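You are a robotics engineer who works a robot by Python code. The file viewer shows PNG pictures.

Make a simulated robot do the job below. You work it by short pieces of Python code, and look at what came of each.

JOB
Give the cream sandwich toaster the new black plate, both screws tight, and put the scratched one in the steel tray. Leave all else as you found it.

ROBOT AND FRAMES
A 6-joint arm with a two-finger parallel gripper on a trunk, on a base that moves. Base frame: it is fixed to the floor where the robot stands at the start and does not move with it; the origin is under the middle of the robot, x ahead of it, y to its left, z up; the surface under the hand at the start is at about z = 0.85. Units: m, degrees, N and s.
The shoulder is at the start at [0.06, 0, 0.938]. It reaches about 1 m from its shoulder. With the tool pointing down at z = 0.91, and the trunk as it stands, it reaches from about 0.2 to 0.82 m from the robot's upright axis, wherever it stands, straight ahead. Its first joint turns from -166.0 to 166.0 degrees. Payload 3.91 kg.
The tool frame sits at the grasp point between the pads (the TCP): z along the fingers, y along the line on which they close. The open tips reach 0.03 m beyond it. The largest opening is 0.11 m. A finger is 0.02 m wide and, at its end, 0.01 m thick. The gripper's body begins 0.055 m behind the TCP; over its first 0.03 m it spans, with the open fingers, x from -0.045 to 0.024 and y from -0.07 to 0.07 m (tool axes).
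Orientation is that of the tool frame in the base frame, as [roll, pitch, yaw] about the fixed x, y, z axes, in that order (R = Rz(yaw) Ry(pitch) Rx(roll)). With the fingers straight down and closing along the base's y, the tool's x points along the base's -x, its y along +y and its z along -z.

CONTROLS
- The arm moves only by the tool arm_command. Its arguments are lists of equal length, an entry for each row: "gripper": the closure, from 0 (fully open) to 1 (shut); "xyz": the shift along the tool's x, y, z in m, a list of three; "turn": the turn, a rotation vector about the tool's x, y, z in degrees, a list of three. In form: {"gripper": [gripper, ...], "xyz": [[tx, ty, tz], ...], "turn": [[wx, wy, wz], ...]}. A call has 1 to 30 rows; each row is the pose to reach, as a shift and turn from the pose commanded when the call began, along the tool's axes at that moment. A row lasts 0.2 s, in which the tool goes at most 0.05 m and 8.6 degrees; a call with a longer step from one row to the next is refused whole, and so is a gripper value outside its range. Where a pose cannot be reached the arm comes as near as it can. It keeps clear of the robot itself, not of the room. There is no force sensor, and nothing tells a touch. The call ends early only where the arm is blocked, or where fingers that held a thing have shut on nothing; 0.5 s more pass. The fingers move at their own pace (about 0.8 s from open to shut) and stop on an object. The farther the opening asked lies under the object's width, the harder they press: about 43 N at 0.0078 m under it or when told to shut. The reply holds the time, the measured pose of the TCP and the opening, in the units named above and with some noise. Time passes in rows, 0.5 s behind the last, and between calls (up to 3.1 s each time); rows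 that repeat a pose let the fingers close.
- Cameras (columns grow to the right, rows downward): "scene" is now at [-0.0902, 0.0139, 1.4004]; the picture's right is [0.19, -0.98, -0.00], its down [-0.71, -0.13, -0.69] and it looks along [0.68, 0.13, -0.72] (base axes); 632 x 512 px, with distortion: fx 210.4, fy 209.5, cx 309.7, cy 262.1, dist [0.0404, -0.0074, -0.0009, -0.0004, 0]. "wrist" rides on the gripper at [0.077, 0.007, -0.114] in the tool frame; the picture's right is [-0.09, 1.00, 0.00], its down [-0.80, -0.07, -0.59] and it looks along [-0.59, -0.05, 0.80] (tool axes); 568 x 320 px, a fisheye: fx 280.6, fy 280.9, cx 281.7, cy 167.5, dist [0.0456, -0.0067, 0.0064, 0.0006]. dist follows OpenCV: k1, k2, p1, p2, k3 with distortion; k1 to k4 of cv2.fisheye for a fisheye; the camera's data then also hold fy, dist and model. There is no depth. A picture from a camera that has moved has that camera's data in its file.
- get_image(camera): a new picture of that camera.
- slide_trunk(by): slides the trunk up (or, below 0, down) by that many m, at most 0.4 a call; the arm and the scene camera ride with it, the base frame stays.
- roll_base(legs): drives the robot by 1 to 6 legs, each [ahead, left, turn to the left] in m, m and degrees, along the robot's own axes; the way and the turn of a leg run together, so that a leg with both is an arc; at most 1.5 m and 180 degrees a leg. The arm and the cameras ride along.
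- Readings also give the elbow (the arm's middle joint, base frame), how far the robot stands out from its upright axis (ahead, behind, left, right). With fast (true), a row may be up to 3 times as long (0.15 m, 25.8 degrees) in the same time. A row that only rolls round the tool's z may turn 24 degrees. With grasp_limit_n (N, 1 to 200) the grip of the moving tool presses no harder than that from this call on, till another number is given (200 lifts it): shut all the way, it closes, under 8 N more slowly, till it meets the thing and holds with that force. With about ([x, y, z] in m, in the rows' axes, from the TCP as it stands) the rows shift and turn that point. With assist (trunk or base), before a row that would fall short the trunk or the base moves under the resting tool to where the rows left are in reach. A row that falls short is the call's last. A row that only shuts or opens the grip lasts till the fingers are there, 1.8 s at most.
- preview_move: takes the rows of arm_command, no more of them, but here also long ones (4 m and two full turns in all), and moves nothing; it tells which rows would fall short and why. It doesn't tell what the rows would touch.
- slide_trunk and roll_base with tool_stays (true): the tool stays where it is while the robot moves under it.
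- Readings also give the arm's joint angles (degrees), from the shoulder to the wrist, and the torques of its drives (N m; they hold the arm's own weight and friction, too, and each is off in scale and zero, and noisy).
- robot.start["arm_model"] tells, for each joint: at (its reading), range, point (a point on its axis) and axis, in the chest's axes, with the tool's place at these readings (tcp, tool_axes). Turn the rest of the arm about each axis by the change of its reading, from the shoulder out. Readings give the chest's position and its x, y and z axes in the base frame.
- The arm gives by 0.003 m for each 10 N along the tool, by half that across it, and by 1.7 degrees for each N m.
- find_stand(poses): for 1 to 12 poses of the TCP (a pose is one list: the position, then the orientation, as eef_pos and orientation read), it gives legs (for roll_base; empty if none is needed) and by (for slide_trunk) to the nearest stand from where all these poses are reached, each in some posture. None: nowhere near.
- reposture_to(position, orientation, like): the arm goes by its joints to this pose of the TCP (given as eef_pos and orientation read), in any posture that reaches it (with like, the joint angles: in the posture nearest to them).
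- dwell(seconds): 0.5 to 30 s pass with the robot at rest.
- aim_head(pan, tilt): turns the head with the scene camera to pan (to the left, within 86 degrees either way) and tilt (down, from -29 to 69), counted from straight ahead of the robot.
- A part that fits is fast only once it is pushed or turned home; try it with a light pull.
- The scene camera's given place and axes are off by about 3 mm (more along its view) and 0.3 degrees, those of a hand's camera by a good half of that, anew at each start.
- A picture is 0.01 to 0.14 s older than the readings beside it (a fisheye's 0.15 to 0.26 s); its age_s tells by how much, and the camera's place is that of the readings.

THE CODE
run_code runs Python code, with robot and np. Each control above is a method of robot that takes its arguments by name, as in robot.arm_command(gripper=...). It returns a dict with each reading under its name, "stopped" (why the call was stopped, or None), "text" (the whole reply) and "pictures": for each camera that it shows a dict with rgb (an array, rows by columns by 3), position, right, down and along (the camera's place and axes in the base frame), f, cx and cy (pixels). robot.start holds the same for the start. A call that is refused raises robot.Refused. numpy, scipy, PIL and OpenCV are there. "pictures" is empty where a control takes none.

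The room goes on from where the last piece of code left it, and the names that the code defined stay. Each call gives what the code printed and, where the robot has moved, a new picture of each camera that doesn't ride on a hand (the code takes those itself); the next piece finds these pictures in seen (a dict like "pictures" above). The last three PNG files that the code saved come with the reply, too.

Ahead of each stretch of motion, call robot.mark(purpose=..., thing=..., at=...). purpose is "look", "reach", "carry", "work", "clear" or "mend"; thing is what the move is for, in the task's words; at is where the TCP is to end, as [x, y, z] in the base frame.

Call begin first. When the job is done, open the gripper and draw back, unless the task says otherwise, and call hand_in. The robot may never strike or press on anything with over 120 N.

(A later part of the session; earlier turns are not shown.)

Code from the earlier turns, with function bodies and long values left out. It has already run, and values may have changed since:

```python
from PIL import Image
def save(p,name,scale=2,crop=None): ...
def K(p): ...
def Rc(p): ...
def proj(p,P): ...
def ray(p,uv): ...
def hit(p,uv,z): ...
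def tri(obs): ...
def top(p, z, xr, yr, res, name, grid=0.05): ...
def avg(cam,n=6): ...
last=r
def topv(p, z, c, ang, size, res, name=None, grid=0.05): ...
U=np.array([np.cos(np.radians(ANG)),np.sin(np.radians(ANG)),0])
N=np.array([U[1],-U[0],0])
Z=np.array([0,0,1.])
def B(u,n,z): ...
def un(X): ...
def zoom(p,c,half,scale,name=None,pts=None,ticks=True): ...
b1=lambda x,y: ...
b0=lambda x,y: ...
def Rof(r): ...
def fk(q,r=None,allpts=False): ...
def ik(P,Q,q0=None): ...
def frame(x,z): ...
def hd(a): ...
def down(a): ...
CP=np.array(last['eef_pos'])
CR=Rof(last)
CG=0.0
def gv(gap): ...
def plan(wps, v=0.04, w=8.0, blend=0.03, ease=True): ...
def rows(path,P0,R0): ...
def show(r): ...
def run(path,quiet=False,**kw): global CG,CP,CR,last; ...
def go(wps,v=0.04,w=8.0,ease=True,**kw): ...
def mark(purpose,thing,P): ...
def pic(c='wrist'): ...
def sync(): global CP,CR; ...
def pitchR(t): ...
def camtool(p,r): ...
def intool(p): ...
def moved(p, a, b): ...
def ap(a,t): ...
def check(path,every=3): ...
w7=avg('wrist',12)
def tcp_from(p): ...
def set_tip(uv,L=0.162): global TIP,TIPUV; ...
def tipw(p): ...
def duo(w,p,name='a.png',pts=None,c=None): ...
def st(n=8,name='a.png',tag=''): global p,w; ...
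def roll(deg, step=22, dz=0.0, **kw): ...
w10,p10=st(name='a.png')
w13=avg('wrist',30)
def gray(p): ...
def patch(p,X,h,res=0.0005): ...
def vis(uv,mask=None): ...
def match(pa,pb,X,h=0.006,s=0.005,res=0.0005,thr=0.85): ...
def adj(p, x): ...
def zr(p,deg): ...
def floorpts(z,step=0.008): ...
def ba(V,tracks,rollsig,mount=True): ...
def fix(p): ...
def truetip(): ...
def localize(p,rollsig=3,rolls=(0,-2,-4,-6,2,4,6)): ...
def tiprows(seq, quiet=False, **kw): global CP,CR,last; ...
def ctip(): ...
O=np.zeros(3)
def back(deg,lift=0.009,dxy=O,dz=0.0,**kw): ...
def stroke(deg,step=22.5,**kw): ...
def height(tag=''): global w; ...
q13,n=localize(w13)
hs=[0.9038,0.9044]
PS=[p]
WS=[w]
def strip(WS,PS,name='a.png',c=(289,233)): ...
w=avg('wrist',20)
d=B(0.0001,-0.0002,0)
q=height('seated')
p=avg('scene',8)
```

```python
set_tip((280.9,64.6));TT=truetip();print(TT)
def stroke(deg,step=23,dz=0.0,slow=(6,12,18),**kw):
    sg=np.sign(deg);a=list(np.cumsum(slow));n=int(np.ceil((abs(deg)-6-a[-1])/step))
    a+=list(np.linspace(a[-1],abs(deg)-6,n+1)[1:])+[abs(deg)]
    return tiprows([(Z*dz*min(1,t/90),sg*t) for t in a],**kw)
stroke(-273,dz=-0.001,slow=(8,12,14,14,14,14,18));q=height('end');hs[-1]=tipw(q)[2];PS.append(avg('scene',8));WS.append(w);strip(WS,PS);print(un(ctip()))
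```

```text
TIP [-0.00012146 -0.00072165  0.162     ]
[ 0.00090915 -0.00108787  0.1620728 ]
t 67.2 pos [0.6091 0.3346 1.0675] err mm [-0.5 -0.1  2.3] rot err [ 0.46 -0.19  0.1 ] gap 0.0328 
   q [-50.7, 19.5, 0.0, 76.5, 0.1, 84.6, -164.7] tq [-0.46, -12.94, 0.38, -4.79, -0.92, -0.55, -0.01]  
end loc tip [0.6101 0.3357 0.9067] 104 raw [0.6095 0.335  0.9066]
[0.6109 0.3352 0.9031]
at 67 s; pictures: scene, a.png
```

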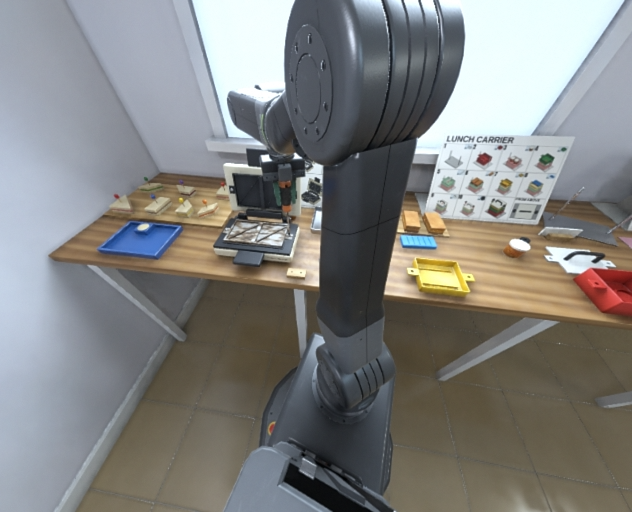

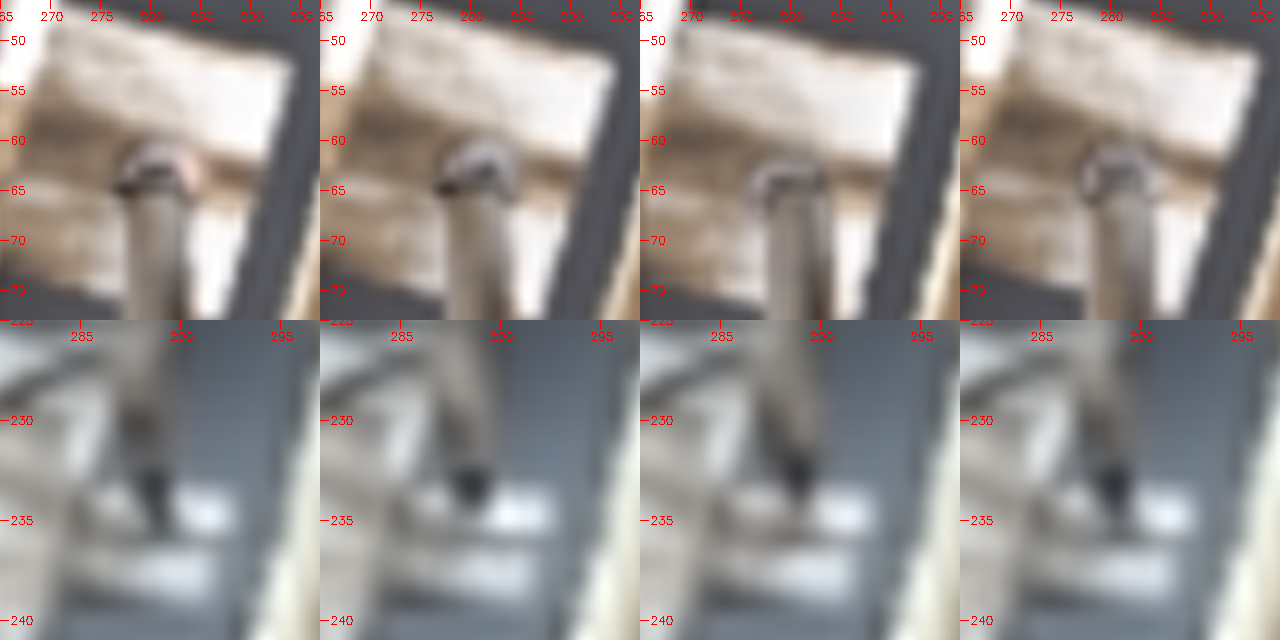

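```python
def upback(deg,lift=0.012,**kw):
    n=int(np.ceil((abs(deg)-5)/23.8));sg=np.sign(deg)
    return tiprows([(0.006*Z,0),(lift*Z,0)]+[(lift*Z,(deg-5*sg)*i/n) for i in range(1,n+1)]+[(lift*Z,deg)],**kw)
def downstroke(deg,drop,dxy=O,dz=0.0,step=23.5,slow=(8,14,18),**kw):
    sg=np.sign(deg);a=list(np.cumsum(slow));n=int(np.ceil((abs(deg)-6-a[-1])/step))
    a+=list(np.linspace(a[-1],abs(deg)-6,n+1)[1:])+[abs(deg)]
    D=dxy-drop*Z
    return tiprows([(D+0.006*Z,0),(D+0.003*Z,0),(D,0)]+[(D+Z*dz*min(1,t/90),sg*t) for t in a],**kw)
upback(271);q=height('free');p=avg('scene',10);duo(w,p,pts=[TIPUV,proj(q,B(0.6103,0.3358,0.908))])
```

```text
t 70.6 pos [0.6103 0.3364 1.0763] err mm [-0.2 -0.1 -0.9] rot err [ 0.11 -0.26  0.1 ] gap 0.0328 
   q [-50.9, 19.2, 0.0, 75.3, -0.1, 85.6, 106.4] tq [-0.59, -15.35, 0.32, -7.43, -1.12, 0.01, -0.09]  
free loc tip [0.6108 0.3364 0.9152] 28 raw [0.6111 0.3363 0.9165]
at 71 s; pictures: scene, a.png
```

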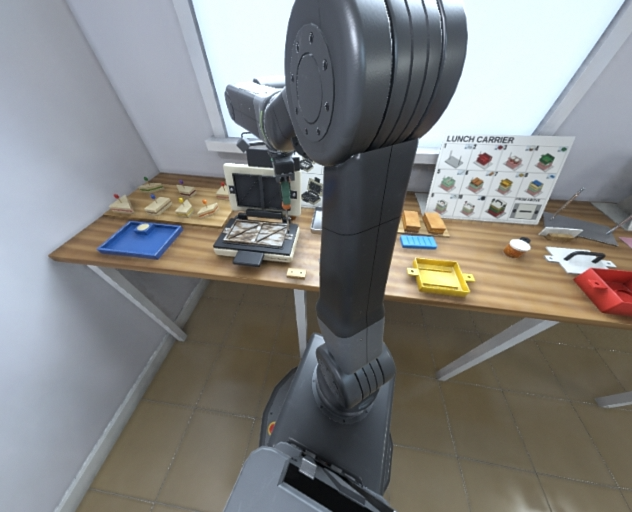

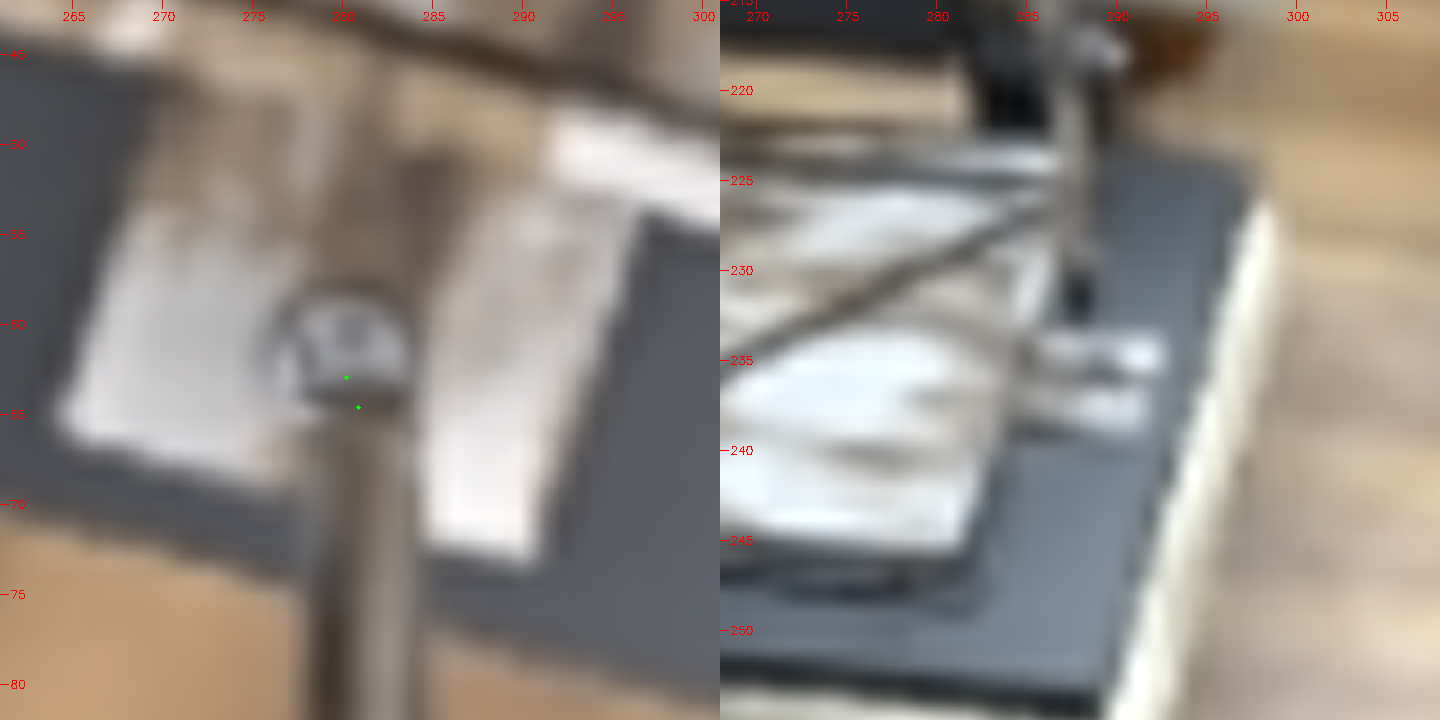

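```python
SRxy=B(0.6102,0.3358,0)
def aim(q,S,gain=0.8):
    d=(S-tipw(q))*[1,1,0];return d*gain
def cycle(q,S,zeng):
    downstroke(-271,ctip()[2]-(zeng-0.002),aim(q,S),dz=-0.0005);qe=height('end');we=w;pe=avg('scene',8)
    hs.append(tipw(qe)[2])
    upback(271,quiet=True);q=height('free');return q,[we,w],[pe,avg('scene',8)]
q,a,b=cycle(q,SRxy,hs[-1]);strip(a,b);print(np.round(hs,5))
```

```text
t 74.5 pos [0.6074 0.3334 1.0674] err mm [-1.8 -0.8  1.1] rot err [0.13 0.06 0.2 ] gap 0.0328 
   q [-50.7, 19.0, 0.0, 76.9, 0.2, 84.1, -164.7] tq [-0.01, -12.81, 0.26, -6.0, -0.88, -0.13, -0.09]  
end loc tip [0.6102 0.3353 0.9067] 105 raw [0.6097 0.3359 0.9065]
free loc tip [0.6102 0.3357 0.9164] 27 raw [0.6107 0.3354 0.9168]
[0.9038  0.9044  0.90509 0.90668 0.90668]
at 78 s; pictures: scene, a.png
```

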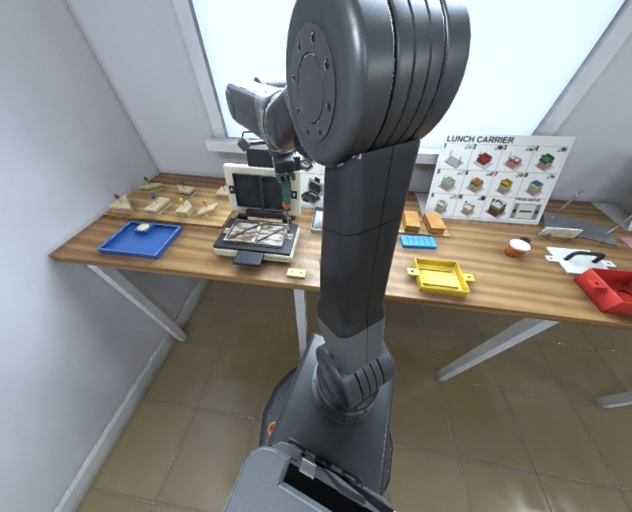

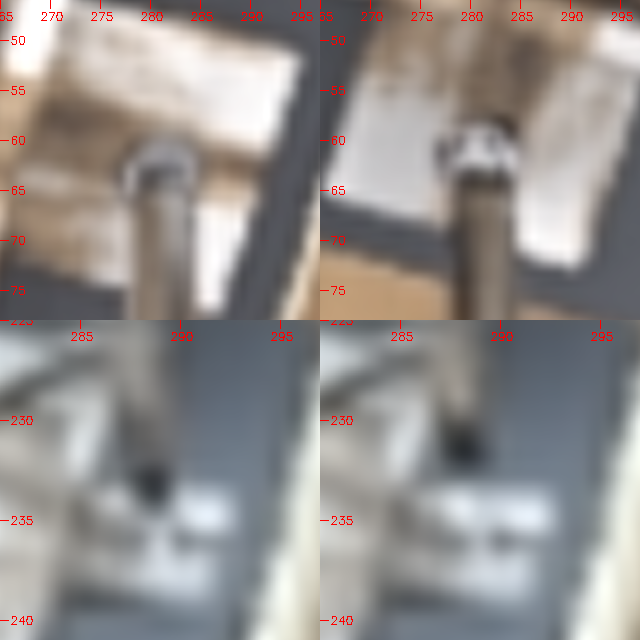

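```python
downstroke(-271,ctip()[2]-(hs[-1]-0.002),aim(q,SRxy),dz=-0.0012);qe=height('end');hs.append(tipw(qe)[2]);print(np.round(hs,5))
p=avg('scene',20);w=avg('wrist',20);duo(w,p)
```

```text
t 81.8 pos [0.6099 0.3348 1.0689] err mm [0.8 0.4 3.3] rot err [ 0.11 -0.26 -0.1 ] gap 0.0328 
   q [-50.8, 19.2, 0.0, 76.8, -0.1, 84.3, -164.3] tq [-0.18, -11.24, 0.23, -4.32, -0.63, -0.28, -0.08]  
end loc tip [0.61   0.3357 0.9076] 105 raw [0.6097 0.3367 0.9065]
[0.9038  0.9044  0.90509 0.90668 0.90668 0.90761]
at 82 s; pictures: scene, a.png
```

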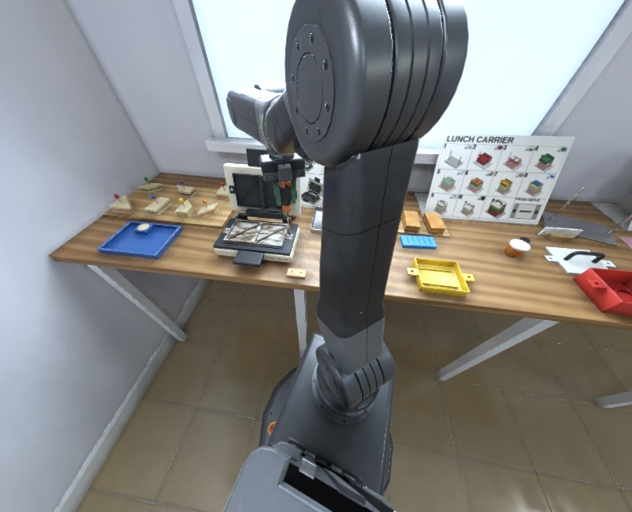

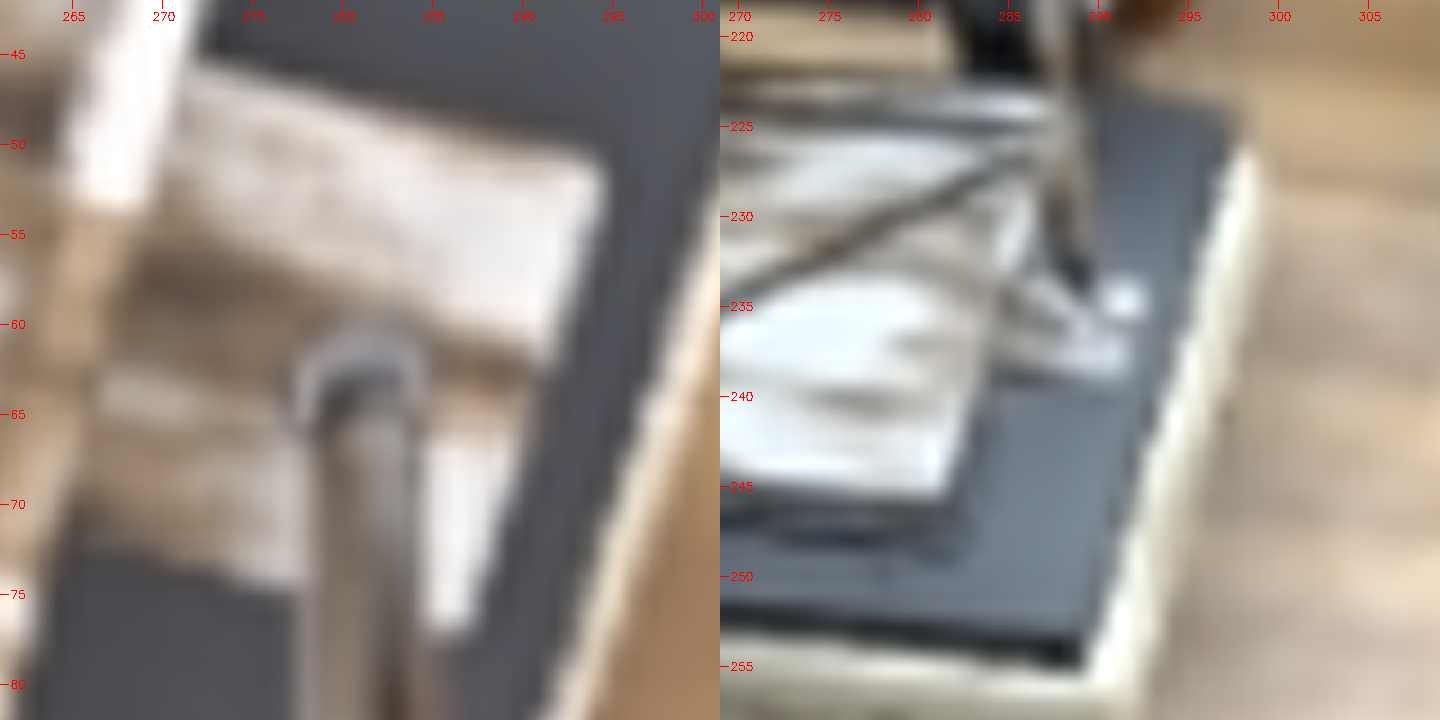

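```python
upback(271);q=height('free');p=avg('scene',10);duo(w,p,pts=[TIPUV,proj(q,B(0.6102,0.3358,0.908))])
```

```text
t 85.3 pos [0.6093 0.3346 1.078 ] err mm [-0.8 -1.5  0.4] rot err [-0.04 -0.09 -0.3 ] gap 0.0328 
   q [-50.9, 19.0, 0.0, 75.5, -0.1, 85.4, 106.8] tq [0.43, -16.16, 0.24, -7.29, -0.98, -0.03, -0.08]  
free loc tip [0.6104 0.3359 0.9153] 28 raw [0.6102 0.3365 0.9151]
at 85 s; pictures: scene, a.png
```

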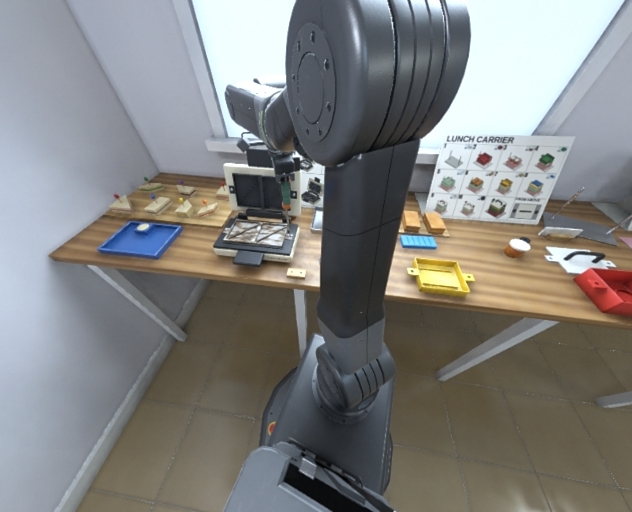

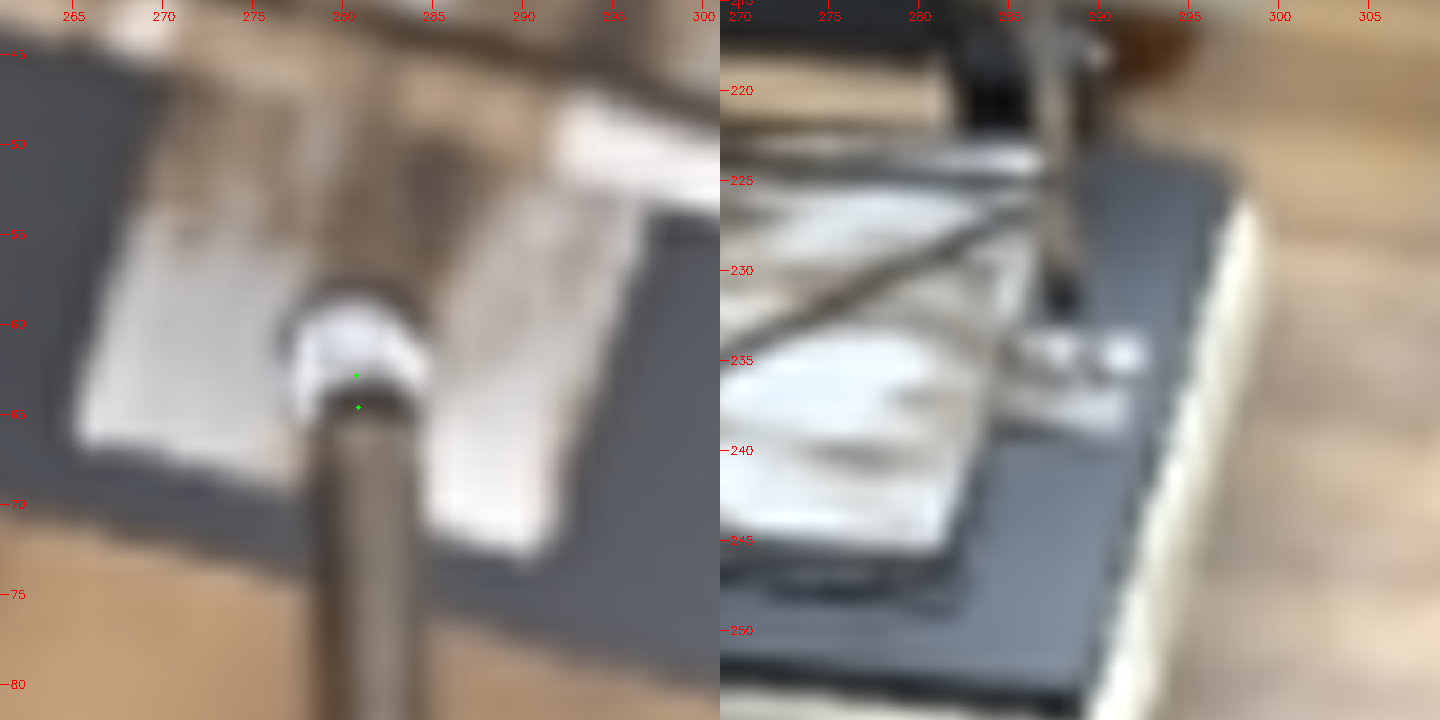

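```python
def cycle(q,S,zeng):
    downstroke(-271,ctip()[2]-(zeng-0.002),aim(q,S),dz=-0.0008);qe=height('end');we=w;pe=avg('scene',8)
    hs.append(tipw(qe)[2])
    upback(271,quiet=True);q=height('free');return q,[we,w],[pe,avg('scene',8)]
q,a,b=cycle(q,SRxy,hs[-1]);strip(a,b);print(np.round(hs,5))
```

```text
t 89.1 pos [0.6085 0.3339 1.0677] err mm [-0.5 -0.4  0.8] rot err [0.39 0.16 0.3 ] gap 0.0328 
   q [-50.5, 19.0, 0.0, 76.8, 0.3, 84.2, -164.9] tq [0.29, -13.94, 0.24, -5.45, -0.79, -0.3, -0.04]  
end loc tip [0.6099 0.3356 0.9073] 112 raw [0.6103 0.3361 0.9065]
free loc tip [0.6097 0.3356 0.9173] 27 raw [0.6093 0.3356 0.9179]
[0.9038  0.9044  0.90509 0.90668 0.90668 0.90761 0.90727]
at 92 s; pictures: scene, a.png
```

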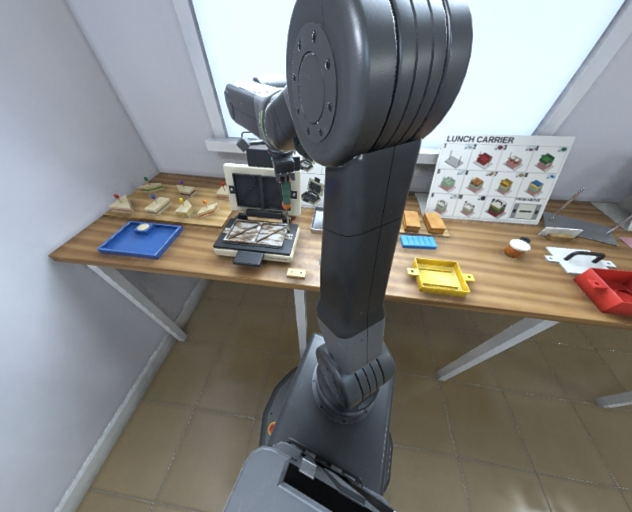

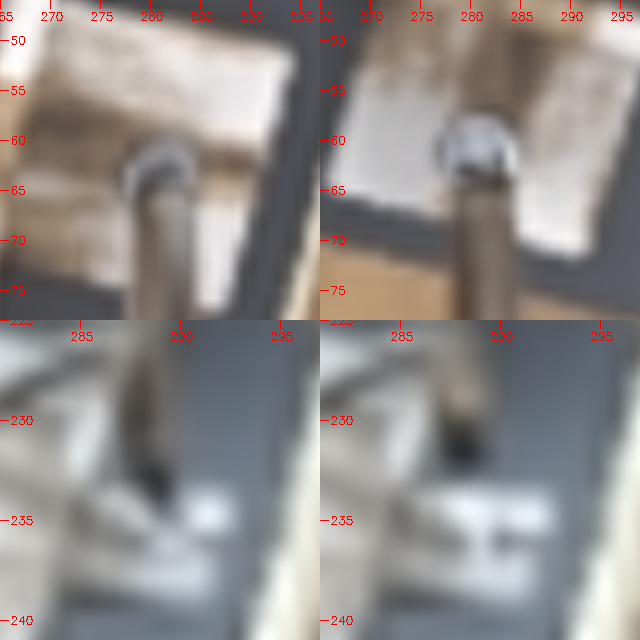

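```python
def hole_c(p,c=(273,176),h=16):
    x0,y0=c[0]-h,c[1]-h;im=p['rgb'][y0:y0+2*h,x0:x0+2*h]
    return zoom(p,c,h,12)
Image.fromarray(np.hstack([hole_c(x) for x in(w7,w10,w13,w)])).save('b.png')
downstroke(-271,ctip()[2]-(hs[-1]-0.002),aim(q,SRxy),dz=-0.0015);qe=height('end');hs.append(tipw(qe)[2]);print(np.round(hs,5))
p=avg('scene',20);w=avg('wrist',20);duo(w,p)
```

```text
t 96.3 pos [0.6075 0.3335 1.0686] err mm [-2.  -1.   2.8] rot err [ 0.07  0.19 -0.1 ] gap 0.0328 
   q [-50.6, 19.0, 0.0, 76.9, 0.2, 84.0, -164.6] tq [0.21, -12.04, 0.28, -5.31, -0.75, -0.19, -0.07]  
end loc tip [0.6104 0.3356 0.907 ] 107 raw [0.611  0.3368 0.9056]
[0.9038  0.9044  0.90509 0.90668 0.90668 0.90761 0.90727 0.90699]
at 96 s; pictures: scene, b.png, a.png
```

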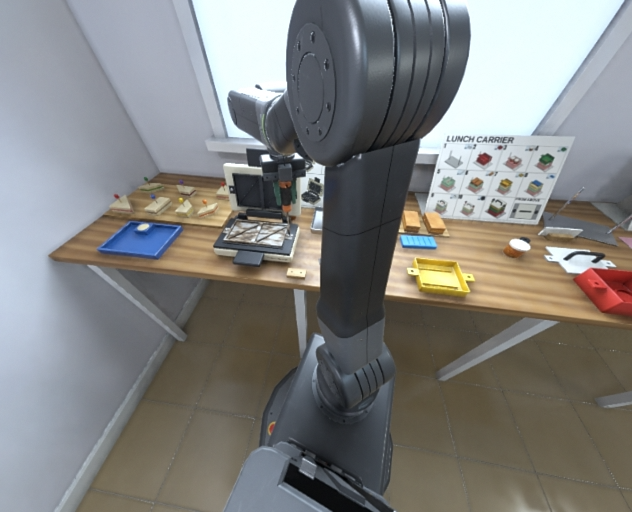

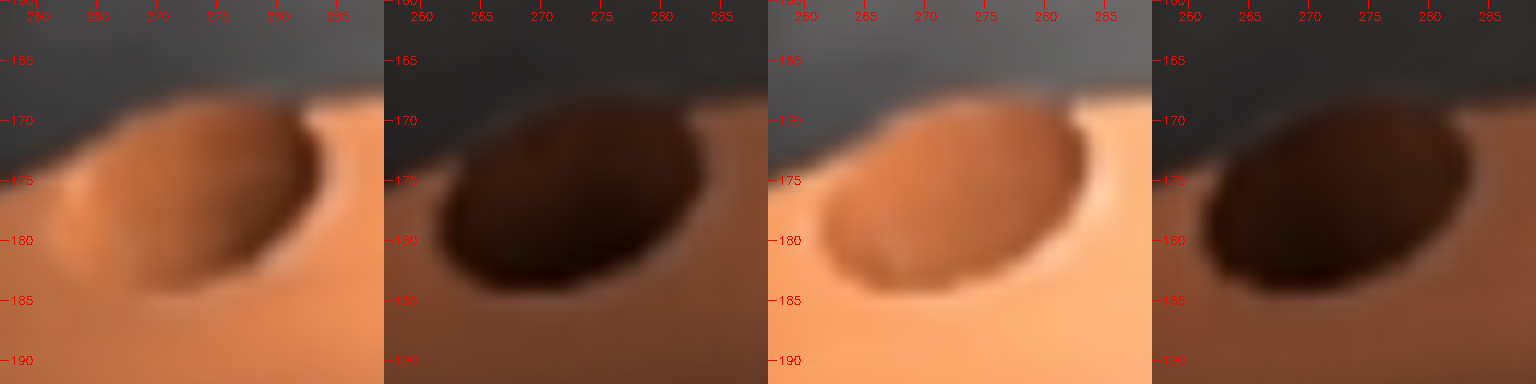

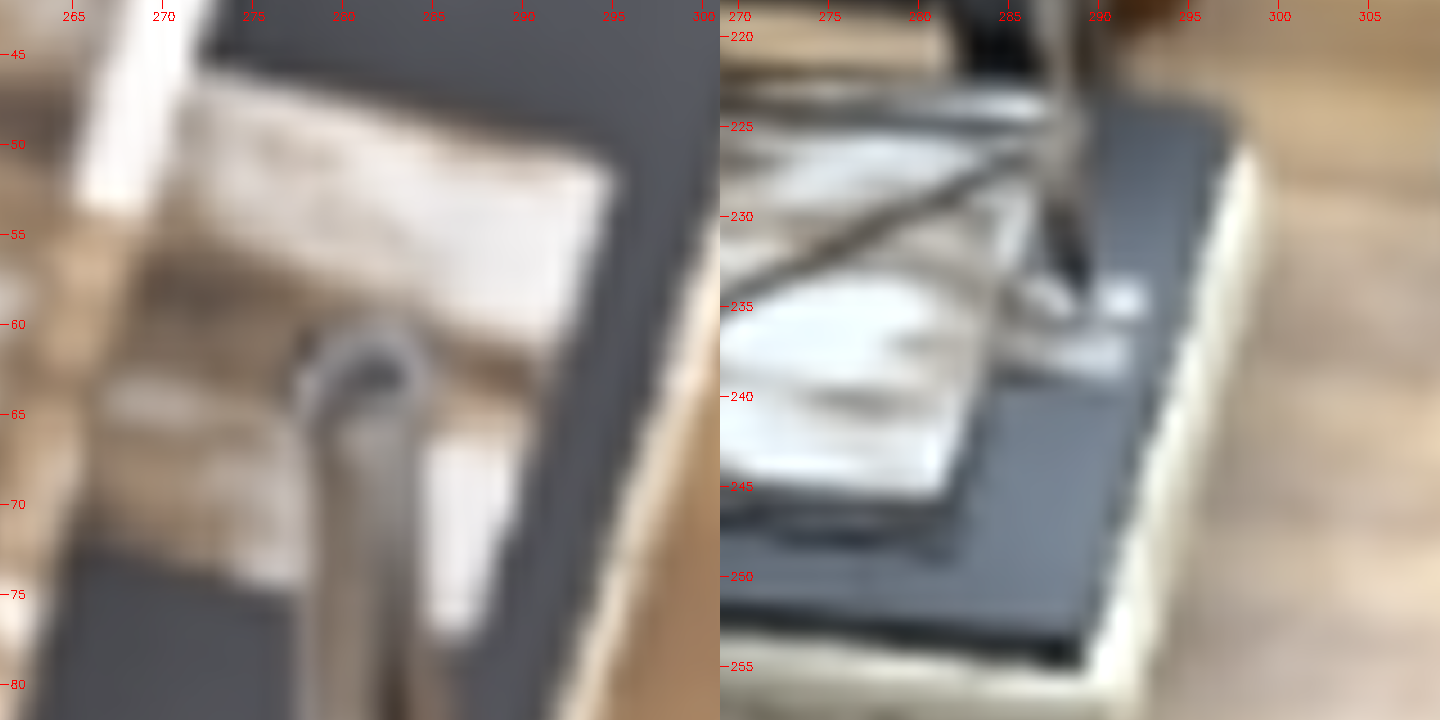

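```python
SL=hit(q13,(74.9,43.3),0.9015);print(un(SL))
def pose_for_tip(T,a):
    R=down(a);return np.array(T)-R@TT,R
def hop(T1,a0,a1,zup,n=None,tail=(0.008,0.002,0)):
    # upright carry of the screwdriver from the present tip to T1, rolling on the way
    T0=ctip();n=n or max(int(np.ceil(abs(a1-a0)/20)),int(np.ceil(np.linalg.norm(T1-T0)/0.03)))+1
    path=[pose_for_tip(T0+0.007*Z,a0)+(CG,),pose_for_tip(T0+0.02*Z,a0)+(CG,)]
    sp=np.r_[0.5,np.ones(n-2),0.5];s=np.cumsum(sp)/sp.sum()
    for f in s:
        T=T0+(T1-T0)*f;T[2]=zup if f<0.9 else max(T1[2]+0.012,zup-0.005)
        path.append(pose_for_tip(T,a0+(a1-a0)*f)+(CG,))
    for h in tail: path.append(pose_for_tip(T1+h*Z,a1)+(CG,))
    return path
a_now=np.degrees(np.arctan2(CR[:,0]@U,CR[:,0]@N))%360+360;print(a_now)
T1=np.array([SL[0],SL[1],0.914])+B(0.0002,-0.0008,0)
path=hop(T1,a_now,72,0.935,tail=(0.004,0.001,0));check(path,6)
mark('carry','screwdriver to the left screw',path[-1][0])
run(path,fast=True)
q=height('free');w=avg('wrist',16);p=avg('scene',10);duo(w,p,pts=[TIPUV,proj(q,SL)]);save(w,'b.png')
```

```text
[0.843  0.3335 0.9015]
382.0
0 [ -50.7   19.     0.    76.2    0.1   84.7 -164.6] 0.0 tip [0.6094 0.3345 0.9108]
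6 [-57.1  23.    0.   67.1   0.1  89.8 -71. ] 0.0 tip [0.6765 0.3329 0.9351]
12 [-63.7  30.8   0.   56.    0.1  93.1  51.9] 0.0 tip [0.7644 0.3344 0.9351]
18 [-68.5  39.1   0.   43.9   0.1  97.  163.2] 0.0 tip [0.842  0.3335 0.9301]
21 [-68.5  39.2   0.   46.2   0.1  94.5 163.2] 0.0 tip [0.842  0.3335 0.9141]
t 100.9 pos [0.8405 0.3335 1.076 ] err mm [-1.6 -0.  -0.1] rot err [ 0.03 -0.1   0.3 ] gap 0.0328 
   q [-68.4, 39.0, 0.0, 46.4, 0.1, 94.6, 163.0] tq [-0.63, -24.63, 0.34, -7.23, -1.04, -0.14, -0.06]  
free loc tip [0.8466 0.3335 0.9142] 13 raw [0.8432 0.3345 0.9146]
at 101 s; pictures: scene, a.png, b.png
```

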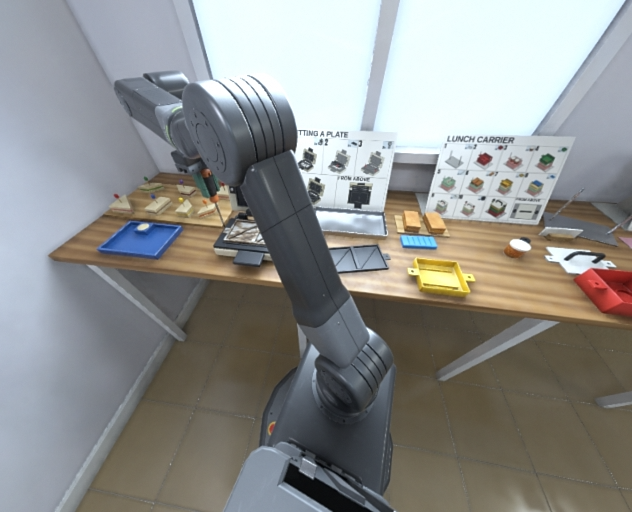

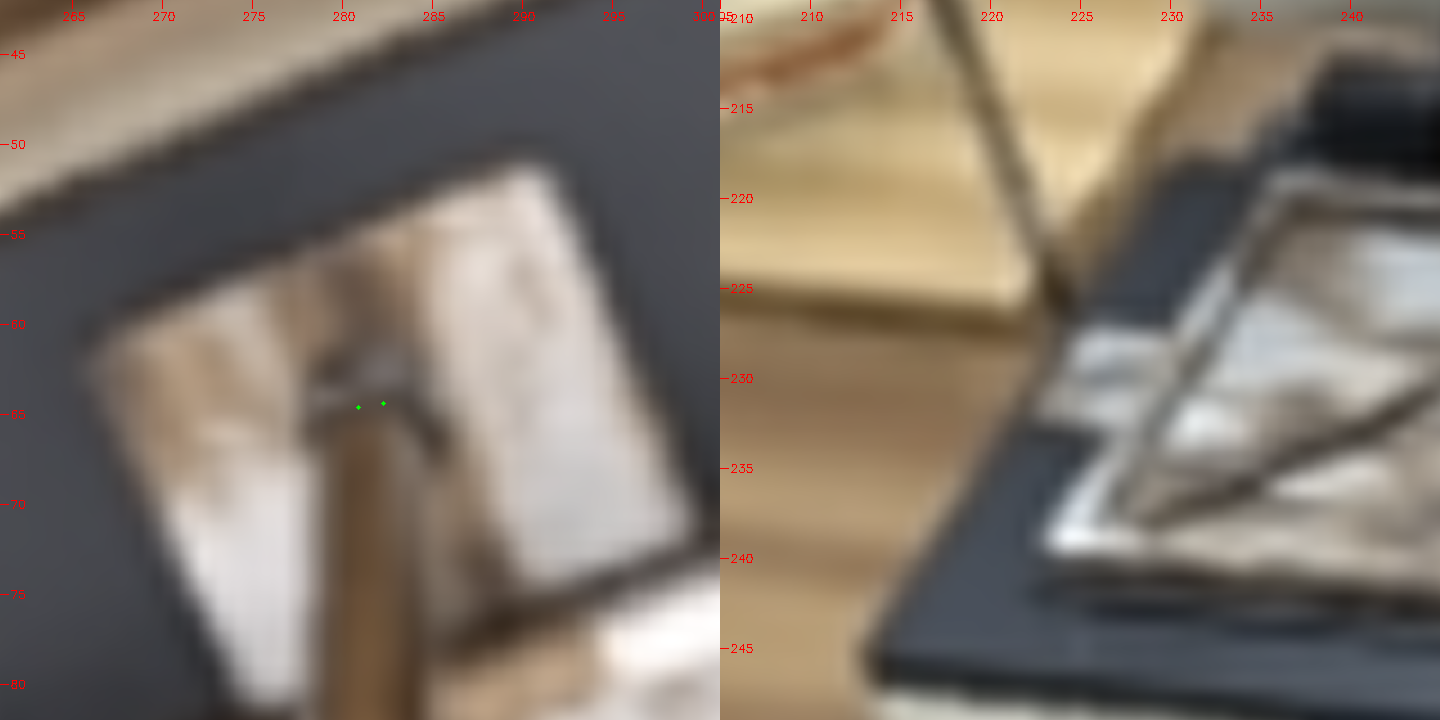

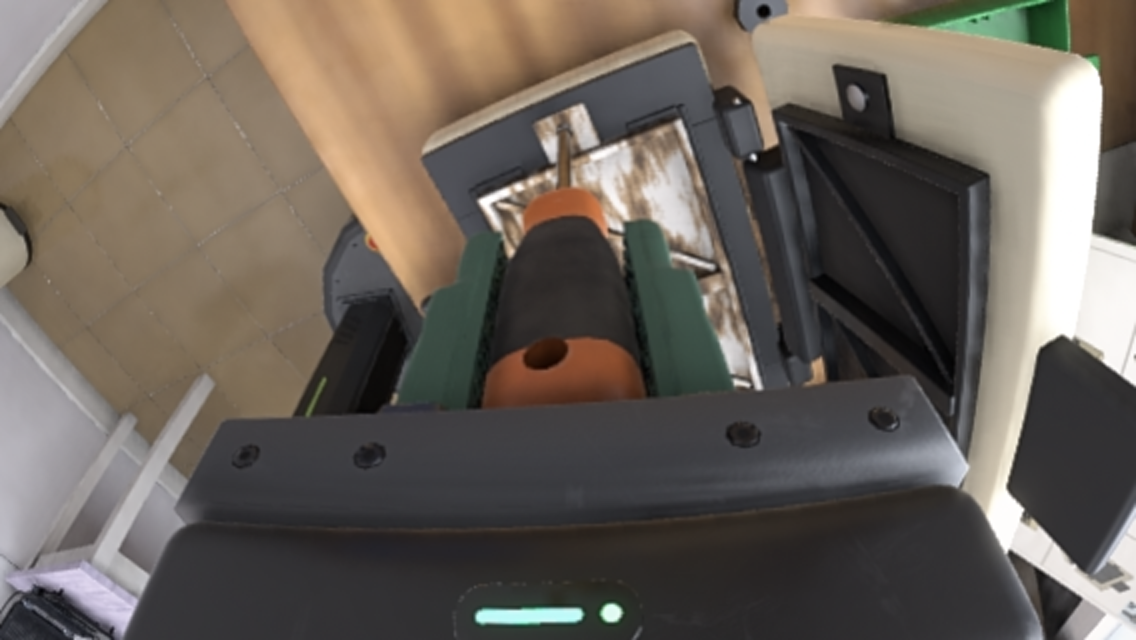

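```python
def rel(w,uv,z):
    # offset from the tip to the point seen at uv at height z, in the picture's own frame
    q=fix(w);X=hit(q,uv,z);d=X-tipw(q);print('seen',un(X),'offset mm',np.round(1000*un(d),1));return d
d=rel(w,(282.0,64.6),0.903)*[1,1,0]
mark('reach','left screw',CP+d-0.006*Z)
tiprows([(d*0.9-0.004*Z,0),(d-0.006*Z,0)]);q=height('free');w=avg('wrist',16);p=avg('scene',10);duo(w,p,pts=[TIPUV,proj(q,SL)])
```

```text
seen [0.8398 0.3343 0.903 ] offset mm [ -3.4  -0.3 -11.6]
t 101.6 pos [0.8366 0.3326 1.0684] err mm [-2.  -0.6 -1.7] rot err [ 0.03 -0.1   0.3 ] gap 0.0328 
   q [-68.3, 38.7, 0.0, 47.9, 0.1, 93.4, 162.8] tq [-0.21, -24.42, 0.25, -7.53, -1.07, -0.09, -0.08]  
free loc tip [0.8438 0.3335 0.9086] 13 raw [0.84   0.3328 0.909 ]
at 102 s; pictures: scene, a.png
```

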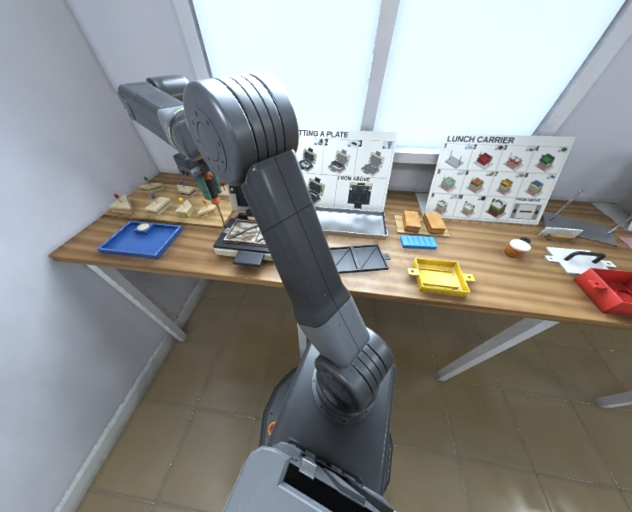

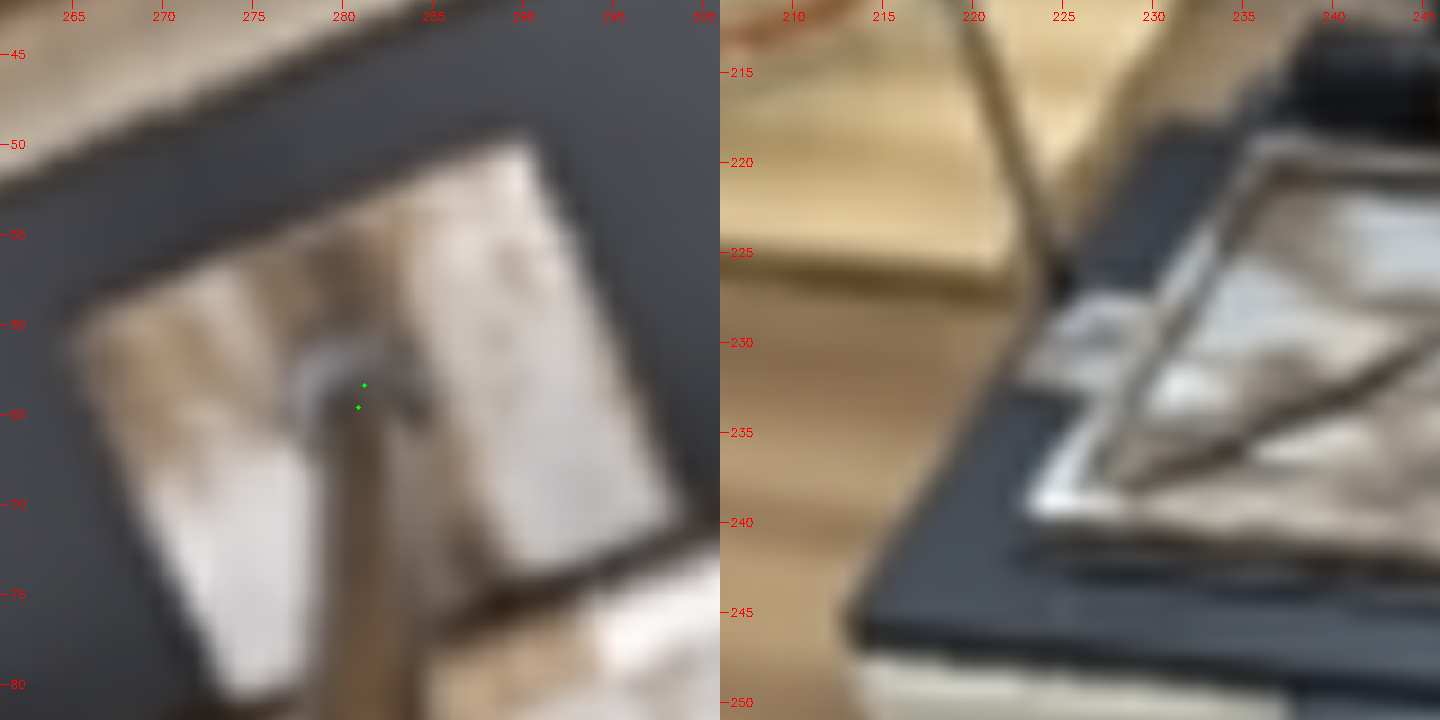

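```python
mark('work','left screw',CP-0.007*Z)
print(un(ctip()))
downstroke(-327,ctip()[2]-0.9012,-0.001*CR[:,0],dz=-0.0015,slow=(8,10,12,14,14,14,14,18))
qe=height('end');hl=[tipw(qe)[2]];p=avg('scene',10);duo(w,p);save(w,'b.png');wL1=w;qL1=qe
```

```text
[0.8398 0.3325 0.908 ]
t 106.5 pos [0.8364 0.3321 1.065 ] err mm [-1.1 -0.   3.2] rot err [0.42 0.04 0.2 ] gap 0.0328 
   q [-68.2, 38.6, 0.0, 48.9, 0.4, 92.6, -164.3] tq [-0.21, -18.66, 0.17, -4.75, -0.58, -0.19, -0.06]  
end loc tip [0.8431 0.3325 0.9041] 105 raw [0.8395 0.3326 0.9038]
at 106 s; pictures: scene, a.png, b.png
```

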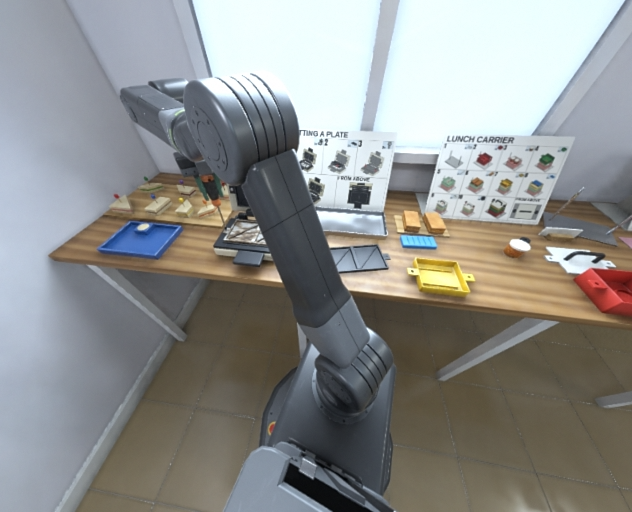

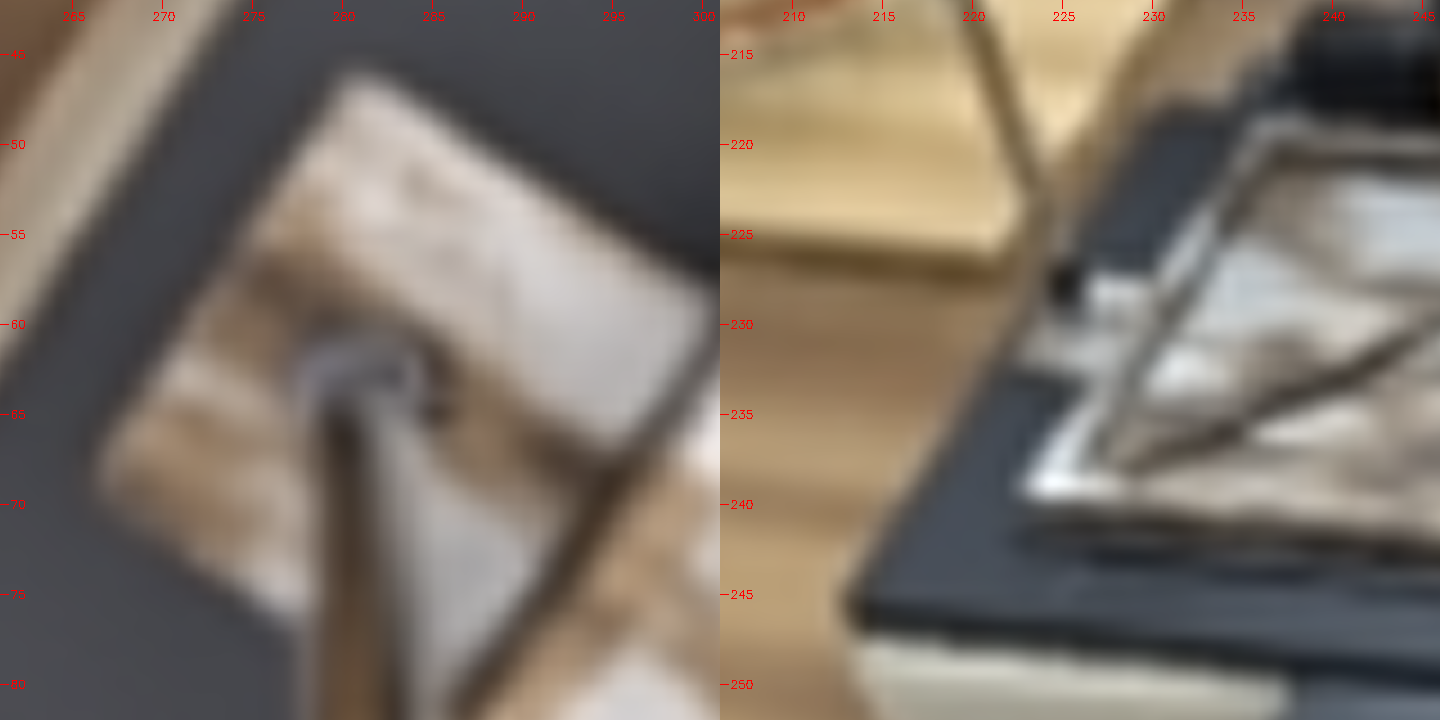

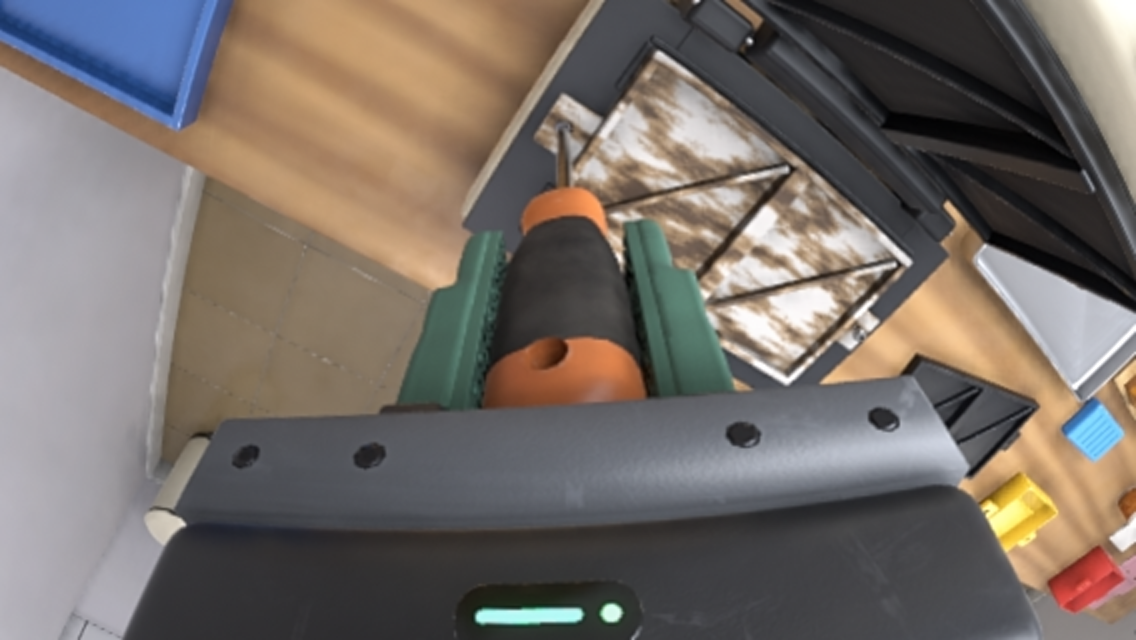

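```python
SLxy=B(0.8431,0.3325,0)
def aim(q,S,gain=0.7,lim=0.0007):
    d=(S-tipw(q))*[1,1,0]*gain;n=np.linalg.norm(d)
    return d*min(1,lim/max(n,1e-9))
WL=[wL1];QL=[qL1];WF=[]
for k in range(6):
    upback(271,quiet=True);q=height('free');WF.append(w)
    downstroke(-271,ctip()[2]-(hl[-1]-0.0025),aim(q,SLxy),dz=-0.0005,quiet=True);qe=height('end');hl.append(tipw(qe)[2]);WL.append(w);QL.append(qe)
    dh=hl[-1]-hl[-2]
    if dh<0.0002 or dh>0.0016: break
print(np.round(hl,5));show(last)
Image.fromarray(np.hstack([zoom(x,(281,62),12,10) for x in WL])).save('a.png')
```

```text
free loc tip [0.8434 0.3321 0.9127] 43 raw [0.8396 0.3339 0.9113]
end loc tip [0.843  0.3325 0.9044] 107 raw [0.8376 0.3326 0.904 ]
free loc tip [0.8432 0.333  0.9141] 44 raw [0.8385 0.3337 0.9133]
end loc tip [0.843  0.3325 0.9048] 104 raw [0.839  0.3328 0.9045]
free loc tip [0.8431 0.3324 0.9144] 46 raw [0.8397 0.3333 0.9135]
end loc tip [0.8431 0.3326 0.906 ] 104 raw [0.8391 0.3339 0.9063]
free loc tip [0.8429 0.3326 0.9145] 46 raw [0.8379 0.3325 0.9137]
end loc tip [0.8431 0.3325 0.9065] 103 raw [0.8378 0.333  0.9063]
free loc tip [0.8431 0.3327 0.916 ] 41 raw [0.839  0.333  0.9149]
end loc tip [0.8433 0.3326 0.9077] 103 raw [0.8395 0.333  0.9066]
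free loc tip [0.8439 0.3329 0.9169] 45 raw [0.8389 0.3326 0.9157]
end loc tip [0.8428 0.3324 0.9073] 106 raw [0.8385 0.3324 0.9059]
[0.90408 0.90445 0.90475 0.90603 0.90646 0.90766 0.9073 ]
t 149.8 pos [0.8362 0.3301 1.0678] err mm [-0.6 -1.5  1.1] rot err [-0.16  0.13  0.3 ] gap 0.0327 
   q [-68.5, 38.1, 0.0, 49.2, -0.1, 92.3, -164.0] tq [0.12, -20.94, 0.35, -5.52, -0.55, 0.02, -0.03]
at 150 s; pictures: scene, a.png
```

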